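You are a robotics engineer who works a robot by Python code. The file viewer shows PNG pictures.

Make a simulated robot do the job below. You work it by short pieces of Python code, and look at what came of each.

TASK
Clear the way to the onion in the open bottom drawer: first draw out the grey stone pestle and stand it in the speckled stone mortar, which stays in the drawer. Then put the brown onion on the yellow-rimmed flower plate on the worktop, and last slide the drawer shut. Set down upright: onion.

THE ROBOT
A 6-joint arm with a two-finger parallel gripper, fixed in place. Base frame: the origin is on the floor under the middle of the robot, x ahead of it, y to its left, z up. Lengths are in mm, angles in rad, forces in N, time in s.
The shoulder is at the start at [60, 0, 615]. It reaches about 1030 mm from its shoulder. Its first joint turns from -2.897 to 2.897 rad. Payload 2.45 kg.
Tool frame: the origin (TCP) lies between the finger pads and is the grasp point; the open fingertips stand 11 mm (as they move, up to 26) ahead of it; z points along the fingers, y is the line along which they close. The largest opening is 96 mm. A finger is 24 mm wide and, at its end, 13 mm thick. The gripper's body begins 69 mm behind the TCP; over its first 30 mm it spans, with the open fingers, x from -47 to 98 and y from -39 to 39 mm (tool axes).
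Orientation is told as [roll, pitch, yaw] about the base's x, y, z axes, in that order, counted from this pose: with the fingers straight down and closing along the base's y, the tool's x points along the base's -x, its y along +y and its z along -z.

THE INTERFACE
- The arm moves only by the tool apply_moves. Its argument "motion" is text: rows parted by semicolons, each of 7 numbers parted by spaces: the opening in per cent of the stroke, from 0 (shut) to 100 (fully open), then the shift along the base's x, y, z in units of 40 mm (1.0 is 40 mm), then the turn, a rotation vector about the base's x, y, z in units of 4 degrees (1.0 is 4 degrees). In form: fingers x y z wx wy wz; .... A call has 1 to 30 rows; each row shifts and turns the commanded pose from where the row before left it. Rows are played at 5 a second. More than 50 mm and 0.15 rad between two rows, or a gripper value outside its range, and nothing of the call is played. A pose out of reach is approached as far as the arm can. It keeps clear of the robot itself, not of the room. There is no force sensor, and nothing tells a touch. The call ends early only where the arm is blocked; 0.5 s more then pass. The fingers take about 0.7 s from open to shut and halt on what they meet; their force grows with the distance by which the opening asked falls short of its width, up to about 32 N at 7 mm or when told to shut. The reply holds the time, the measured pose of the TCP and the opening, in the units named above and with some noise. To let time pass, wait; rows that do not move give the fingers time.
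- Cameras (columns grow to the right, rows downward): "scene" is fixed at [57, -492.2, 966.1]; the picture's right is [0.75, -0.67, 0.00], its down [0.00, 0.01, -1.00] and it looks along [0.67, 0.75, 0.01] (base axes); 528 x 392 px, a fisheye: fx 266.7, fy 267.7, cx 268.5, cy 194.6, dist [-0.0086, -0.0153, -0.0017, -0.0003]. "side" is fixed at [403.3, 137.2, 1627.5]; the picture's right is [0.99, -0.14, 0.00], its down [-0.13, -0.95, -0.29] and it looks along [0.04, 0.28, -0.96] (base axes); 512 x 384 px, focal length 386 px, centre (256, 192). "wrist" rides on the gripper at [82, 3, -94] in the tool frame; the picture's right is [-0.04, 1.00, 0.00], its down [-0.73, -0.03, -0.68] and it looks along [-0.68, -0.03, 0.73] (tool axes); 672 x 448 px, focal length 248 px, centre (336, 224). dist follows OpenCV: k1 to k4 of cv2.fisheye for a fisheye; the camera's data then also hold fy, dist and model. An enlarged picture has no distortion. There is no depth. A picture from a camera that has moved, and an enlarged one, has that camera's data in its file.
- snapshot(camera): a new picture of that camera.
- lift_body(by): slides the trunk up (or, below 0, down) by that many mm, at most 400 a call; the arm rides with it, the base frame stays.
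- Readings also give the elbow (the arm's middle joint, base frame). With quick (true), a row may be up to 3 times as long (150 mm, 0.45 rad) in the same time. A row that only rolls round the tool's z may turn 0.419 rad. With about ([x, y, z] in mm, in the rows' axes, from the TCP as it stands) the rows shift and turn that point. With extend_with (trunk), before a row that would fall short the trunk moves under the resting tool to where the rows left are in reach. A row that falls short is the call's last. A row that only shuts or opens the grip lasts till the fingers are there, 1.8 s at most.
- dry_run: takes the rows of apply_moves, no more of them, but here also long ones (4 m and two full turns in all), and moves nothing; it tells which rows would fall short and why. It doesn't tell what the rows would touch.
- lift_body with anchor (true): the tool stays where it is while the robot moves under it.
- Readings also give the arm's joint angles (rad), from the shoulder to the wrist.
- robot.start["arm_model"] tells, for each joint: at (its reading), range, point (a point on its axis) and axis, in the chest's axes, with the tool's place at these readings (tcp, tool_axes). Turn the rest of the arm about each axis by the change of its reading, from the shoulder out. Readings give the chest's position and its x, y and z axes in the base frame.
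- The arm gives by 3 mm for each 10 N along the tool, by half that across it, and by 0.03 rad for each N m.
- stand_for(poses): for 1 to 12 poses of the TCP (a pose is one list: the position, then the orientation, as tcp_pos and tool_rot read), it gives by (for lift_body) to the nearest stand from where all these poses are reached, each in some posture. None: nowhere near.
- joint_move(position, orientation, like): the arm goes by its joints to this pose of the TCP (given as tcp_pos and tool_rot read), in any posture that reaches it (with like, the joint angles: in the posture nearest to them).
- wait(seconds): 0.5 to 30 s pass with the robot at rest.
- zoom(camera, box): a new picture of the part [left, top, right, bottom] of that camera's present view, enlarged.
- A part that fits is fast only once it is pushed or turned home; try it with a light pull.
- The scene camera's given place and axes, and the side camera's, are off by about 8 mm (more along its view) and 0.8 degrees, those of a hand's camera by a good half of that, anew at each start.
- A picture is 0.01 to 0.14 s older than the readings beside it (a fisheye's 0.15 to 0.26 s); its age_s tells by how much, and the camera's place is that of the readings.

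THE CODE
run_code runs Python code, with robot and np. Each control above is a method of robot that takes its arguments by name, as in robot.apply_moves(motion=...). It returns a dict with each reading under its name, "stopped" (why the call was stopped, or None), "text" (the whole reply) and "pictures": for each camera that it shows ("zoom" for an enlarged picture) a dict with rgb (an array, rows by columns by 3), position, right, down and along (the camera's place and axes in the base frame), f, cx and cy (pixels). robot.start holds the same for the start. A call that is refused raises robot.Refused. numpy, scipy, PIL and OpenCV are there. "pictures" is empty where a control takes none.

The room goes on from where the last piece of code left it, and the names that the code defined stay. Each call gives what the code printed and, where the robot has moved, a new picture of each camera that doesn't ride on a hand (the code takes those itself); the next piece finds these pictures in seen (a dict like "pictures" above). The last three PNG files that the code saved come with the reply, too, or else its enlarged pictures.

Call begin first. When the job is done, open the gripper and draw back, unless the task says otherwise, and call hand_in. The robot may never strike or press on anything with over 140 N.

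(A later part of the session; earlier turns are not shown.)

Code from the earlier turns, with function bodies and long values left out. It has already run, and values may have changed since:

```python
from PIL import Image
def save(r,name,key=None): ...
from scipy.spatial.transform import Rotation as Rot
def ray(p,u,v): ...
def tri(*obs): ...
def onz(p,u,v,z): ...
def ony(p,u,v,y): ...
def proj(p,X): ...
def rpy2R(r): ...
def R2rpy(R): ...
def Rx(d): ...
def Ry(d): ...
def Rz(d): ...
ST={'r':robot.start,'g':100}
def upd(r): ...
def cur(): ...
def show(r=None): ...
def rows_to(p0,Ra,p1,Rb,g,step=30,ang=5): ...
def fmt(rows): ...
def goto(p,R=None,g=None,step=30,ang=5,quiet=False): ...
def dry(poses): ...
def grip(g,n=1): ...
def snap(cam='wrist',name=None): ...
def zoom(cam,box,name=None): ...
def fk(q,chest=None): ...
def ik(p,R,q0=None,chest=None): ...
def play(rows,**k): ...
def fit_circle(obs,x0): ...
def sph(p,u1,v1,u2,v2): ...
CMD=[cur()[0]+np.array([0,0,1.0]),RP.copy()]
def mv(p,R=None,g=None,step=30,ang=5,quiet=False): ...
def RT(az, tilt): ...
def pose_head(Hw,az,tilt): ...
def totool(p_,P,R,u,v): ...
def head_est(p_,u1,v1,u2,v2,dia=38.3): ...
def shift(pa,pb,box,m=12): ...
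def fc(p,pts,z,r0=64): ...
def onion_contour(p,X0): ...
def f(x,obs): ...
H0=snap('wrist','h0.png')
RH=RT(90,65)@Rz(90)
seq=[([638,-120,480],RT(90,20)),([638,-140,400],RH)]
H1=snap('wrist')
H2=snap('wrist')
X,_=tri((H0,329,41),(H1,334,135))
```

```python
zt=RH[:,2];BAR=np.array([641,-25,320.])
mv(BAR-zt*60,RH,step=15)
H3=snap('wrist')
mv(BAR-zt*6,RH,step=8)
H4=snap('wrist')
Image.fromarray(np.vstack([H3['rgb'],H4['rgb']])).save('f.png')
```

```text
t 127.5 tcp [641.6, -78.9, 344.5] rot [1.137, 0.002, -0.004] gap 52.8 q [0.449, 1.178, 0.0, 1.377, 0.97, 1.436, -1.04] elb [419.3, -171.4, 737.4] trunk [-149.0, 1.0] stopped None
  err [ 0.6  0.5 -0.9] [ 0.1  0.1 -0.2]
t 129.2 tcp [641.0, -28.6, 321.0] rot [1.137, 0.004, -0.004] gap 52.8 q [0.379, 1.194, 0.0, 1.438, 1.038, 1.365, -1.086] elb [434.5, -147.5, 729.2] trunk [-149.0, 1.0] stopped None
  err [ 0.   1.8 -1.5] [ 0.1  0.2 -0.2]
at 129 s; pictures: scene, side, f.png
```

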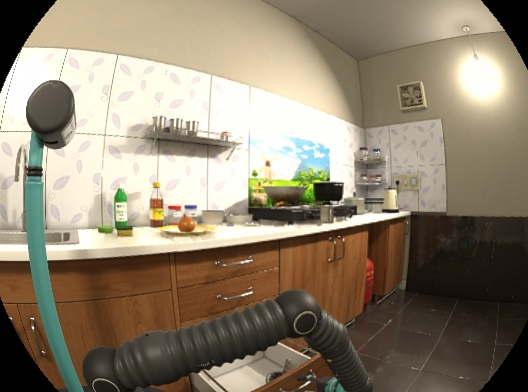

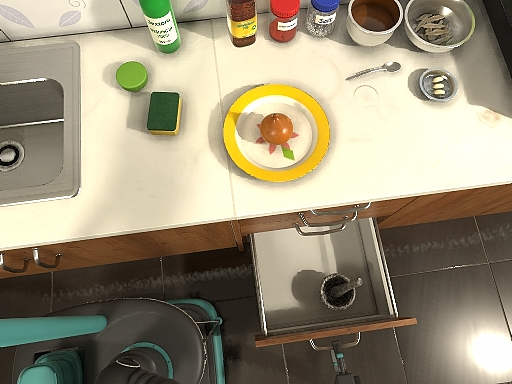

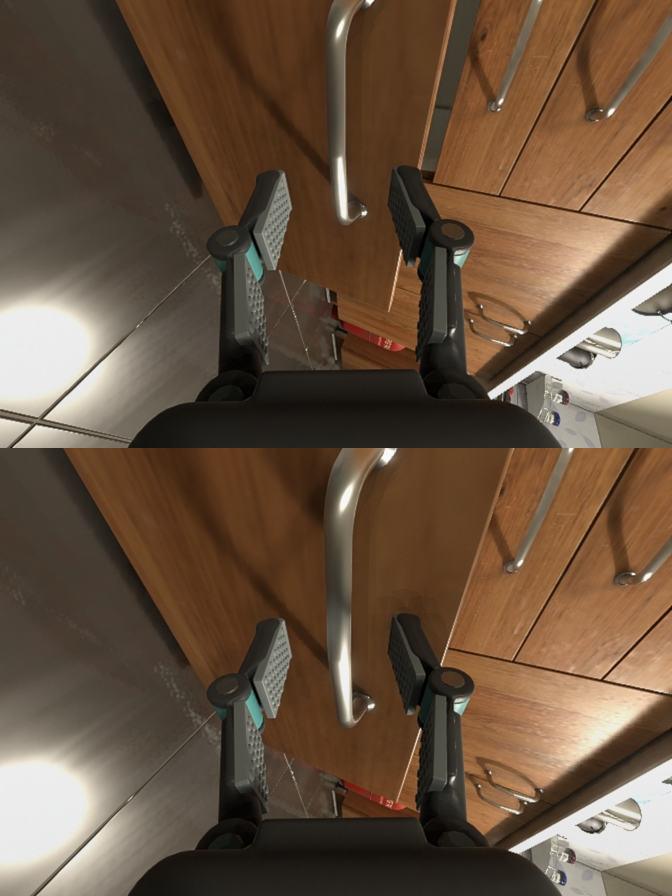

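```python
grip(25);grip(0,2)
def push(dy,n):
    w=np.sin(np.pi*(np.arange(n)+.5)/n);w=w/w.sum()*dy
    play([[ST['g'],0,x/40,0,0,0,0] for x in w]);CMD[0]=CMD[0]+[0,dy,0]
    P,R=cur();print('tcp',P,'err',P-CMD[0],Rot.from_matrix(R@CMD[1].T).as_rotvec(degrees=True),ST['r']['finger_gap']);return P-CMD[0]
e=push(40,12)
if abs(e[1])<6: e=push(110,24)
H5=snap('wrist','h5.png')
S=zoom('side',[240,195,420,355],'s.png')
```

```text
t 130.0 tcp [641.0, -28.7, 320.8] rot [1.137, 0.004, -0.004] gap 24.1 q [0.379, 1.194, 0.0, 1.438, 1.038, 1.365, -1.086] elb [434.5, -147.5, 729.2] trunk [-149.0, 1.0] stopped None
t 131.0 tcp [641.1, -28.8, 321.4] rot [1.137, 0.014, -0.007] gap 10.9 q [0.379, 1.194, 0.0, 1.438, 1.038, 1.367, -1.077] elb [434.5, -147.5, 729.2] trunk [-149.0, 1.0] stopped None
tcp [640.2   7.1 321. ] err [-0.8 -2.5 -1.5] [-0.   0.6 -0.5] 10.9
tcp [639.7 118.  321. ] err [-1.3 -1.6 -1.5] [-0.1  0.6 -0.5] 10.9
at 138 s; pictures: scene, side, h5.png, s.png
```

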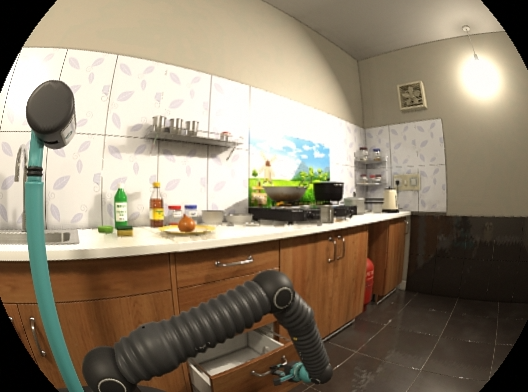

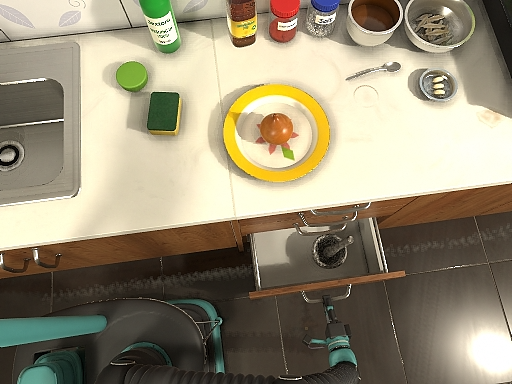

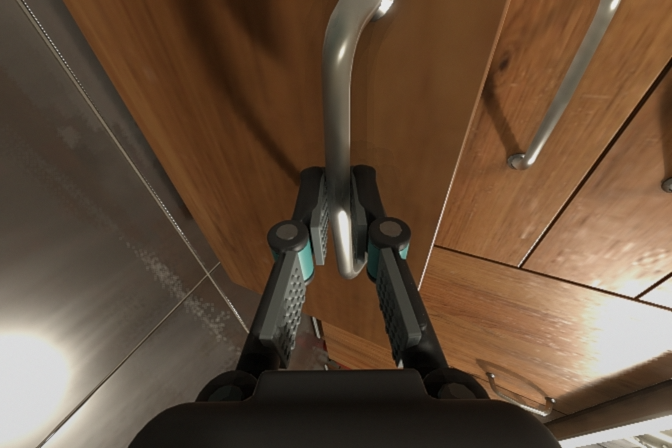

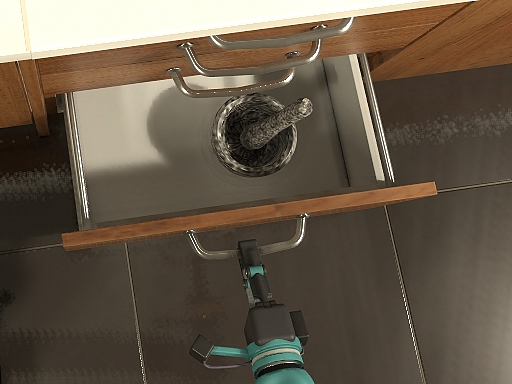

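```python
e=push(90,20)
S=zoom('side',[240,195,420,355],'s.png')
if abs(e[1])<6: e=push(90,20)
H6=snap('wrist','h6.png')
G=zoom('scene',[170,290,350,392],'g.png')
```

```text
tcp [639.9 207.6 321.3] err [-1.1 -2.  -1.2] [-0.   0.9 -0.5] 10.9
tcp [640.6 299.5 320.3] err [-0.4 -0.1 -2.2] [-0.   0.9 -0.5] 10.9
at 147 s; pictures: scene, side, s.png, h6.png, g.png
```

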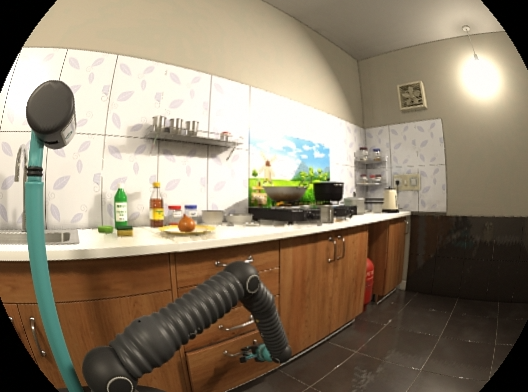

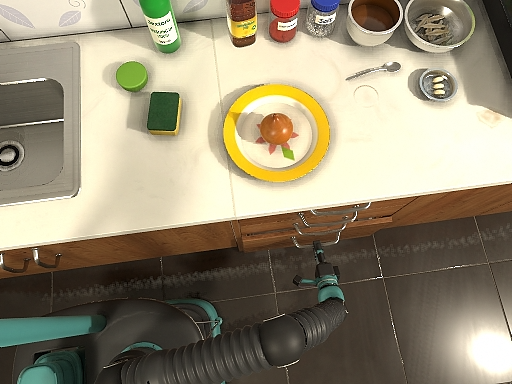

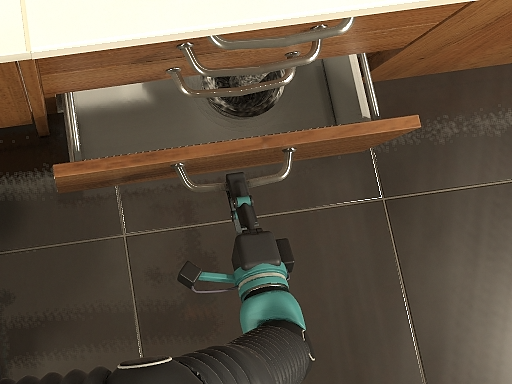

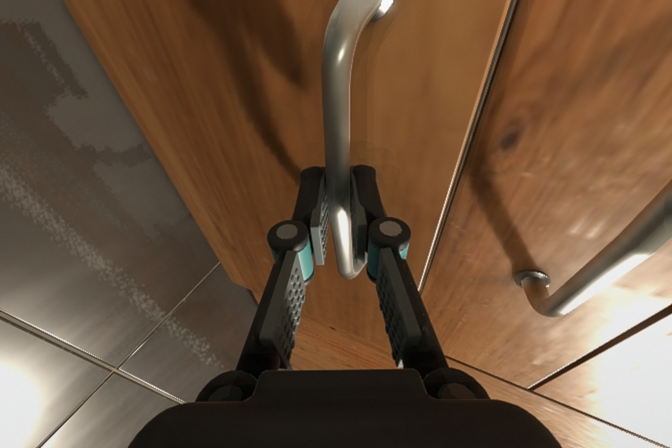

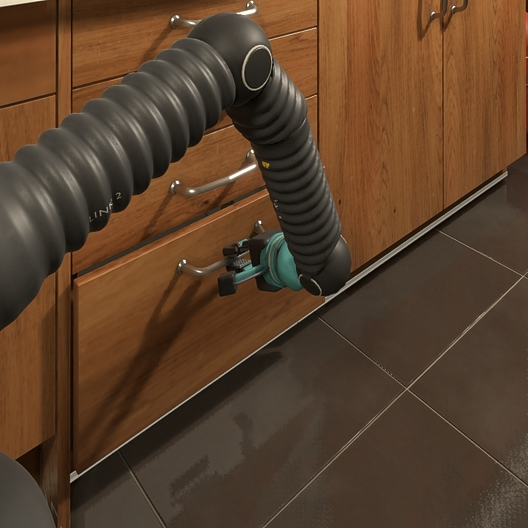

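```python
e=push(15,6)
for i in range(9):
    e=push(3,2)
    if e[1]<-5: break
H7=snap('wrist','h7.png')
G=zoom('scene',[170,310,260,392],'g.png')
```

```text
tcp [640.1 317.9 321.7] err [-0.9  3.3 -0.8] [ 0.1  0.7 -0.5] 10.9
tcp [639.  319.1 321.5] err [-2.   1.5 -1. ] [ 0.1  0.6 -0.5] 10.9
tcp [640.1 319.1 321. ] err [-0.9 -1.5 -1.5] [ 0.1  0.6 -0.3] 10.9
tcp [639.5 321.3 320.9] err [-1.5 -2.3 -1.6] [ 0.1  0.7 -0.3] 10.9
tcp [639.5 321.3 320.9] err [-1.5 -5.3 -1.6] [-0.   0.7 -0.3] 10.9
at 151 s; pictures: scene, side, h7.png, g.png
```

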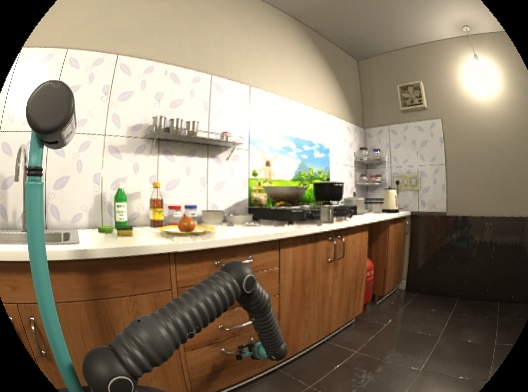

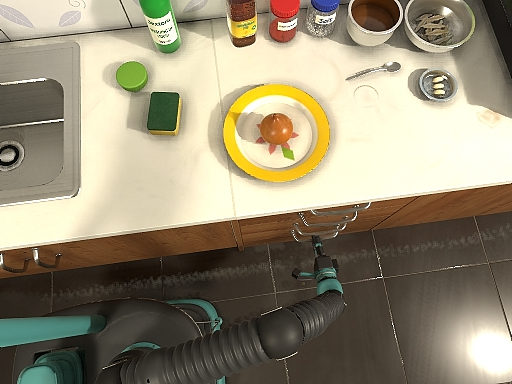

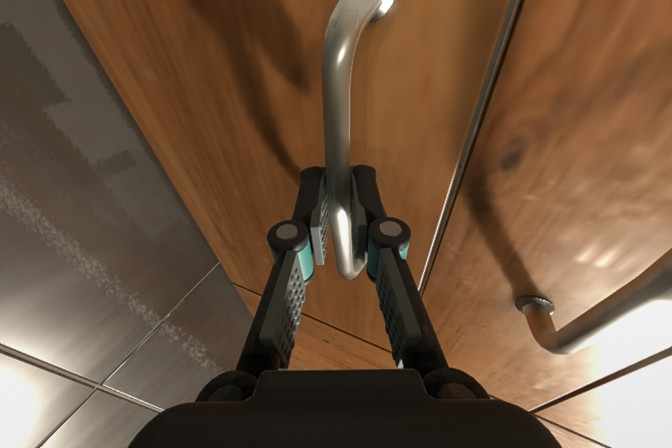

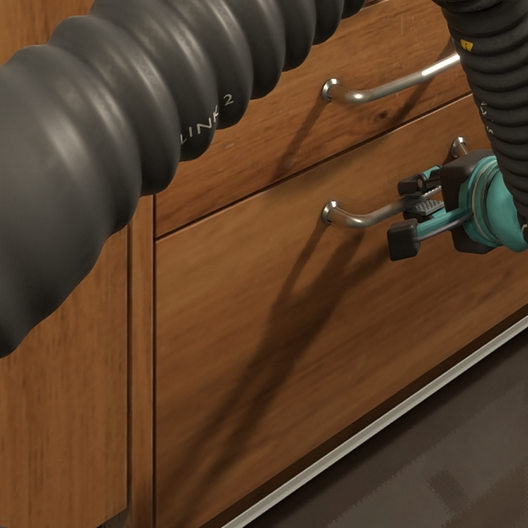

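```python
push(-4,2)
grip(25,2);grip(55,2)
mv(CMD[0]-zt*70,step=12)
mv([620,60,480],RT(90,40)@Rz(45),g=100,step=25,ang=5)
mv([520,-60,850],RT(60,20),step=30,ang=5)
upd(robot.wait(seconds=2))
G=zoom('scene',[165,245,305,392],'g.png')
G2=zoom('scene',[95,170,265,260],'g2.png')
S=zoom('side',[200,60,440,280],'s.png')
```

```text
tcp [639.5 321.3 320.9] err [-1.5 -1.3 -1.6] [-0.1  0.7 -0.4] 10.9
t 153.1 tcp [641.2, 323.1, 321.9] rot [1.135, 0.0, 0.002] gap 23.5 q [-0.208, 1.148, 0.0, 1.56, 1.562, 1.091, -1.091] elb [451.6, 82.7, 746.7] trunk [-149.0, 1.0] stopped None
t 154.1 tcp [639.9, 323.6, 322.9] rot [1.135, 0.0, 0.0] gap 52.5 q [-0.208, 1.148, 0.0, 1.56, 1.562, 1.091, -1.091] elb [447.1, 81.6, 748.2] trunk [-149.0, 1.0] stopped None
t 155.8 tcp [640.3, 259.4, 351.6] rot [1.135, 0.0, 0.002] gap 52.5 q [-0.101, 1.075, 0.0, 1.63, 1.464, 1.136, -1.089] elb [443.2, 39.8, 776.0] trunk [-149.0, 1.0] stopped None
  err [-0.7  0.3 -0.5] [0.  0.  0.1]
t 158.5 tcp [618.0, 58.9, 480.8] rot [0.542, -0.473, 0.651] gap 95.9 q [0.152, 0.66, 0.0, 1.784, 0.846, 1.023, -1.515] elb [344.3, -43.9, 916.4] trunk [-149.0, 1.0] stopped None
  err [-2.  -1.1  0.8] [0.3 0.1 0. ]
t 161.7 tcp [521.1, -60.0, 850.3] rot [0.002, -0.348, 1.043] gap 95.9 q [0.29, 0.038, 0.0, 1.557, 0.342, 1.47, -1.356] elb [113.2, -16.3, 1027.2] trunk [-149.0, 1.0] stopped None
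  err [1.1 0.  0.3] [ 0.   0.1 -0.2]
at 164 s; pictures: scene, side, g.png, g2.png, s.png
```

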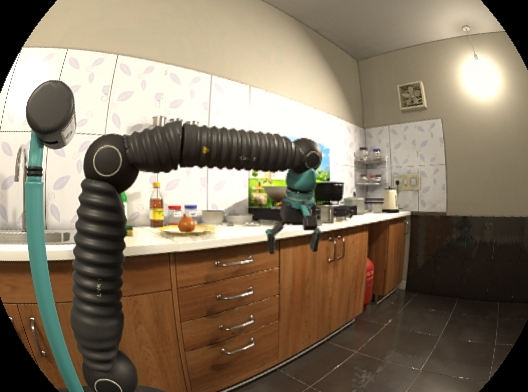

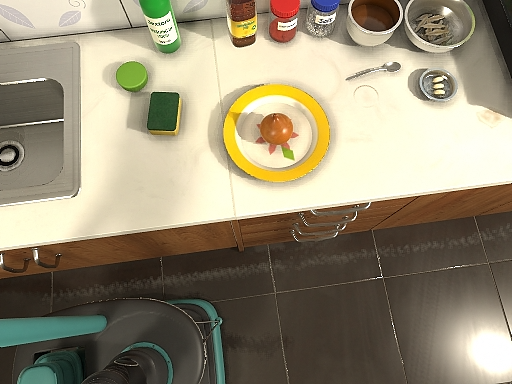

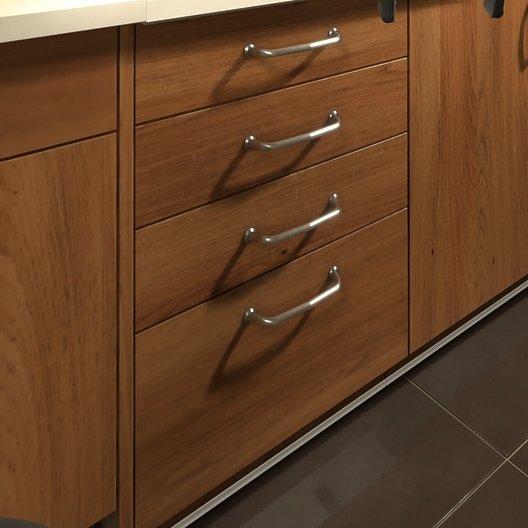

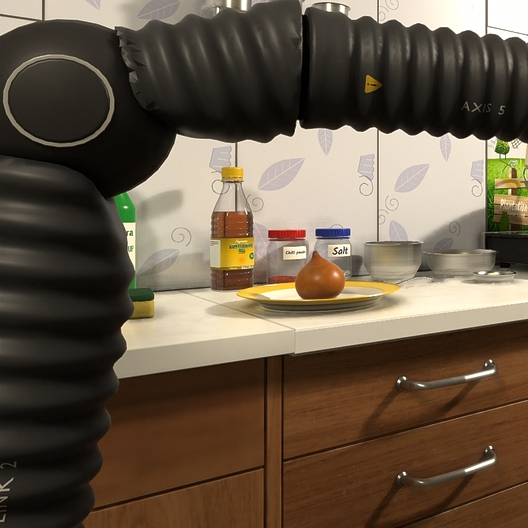

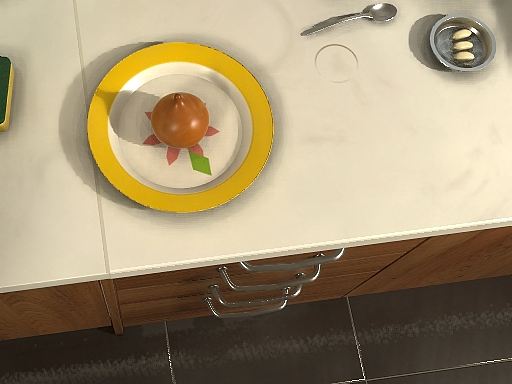

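Request:
hand_in()

```text
Handed in.
```

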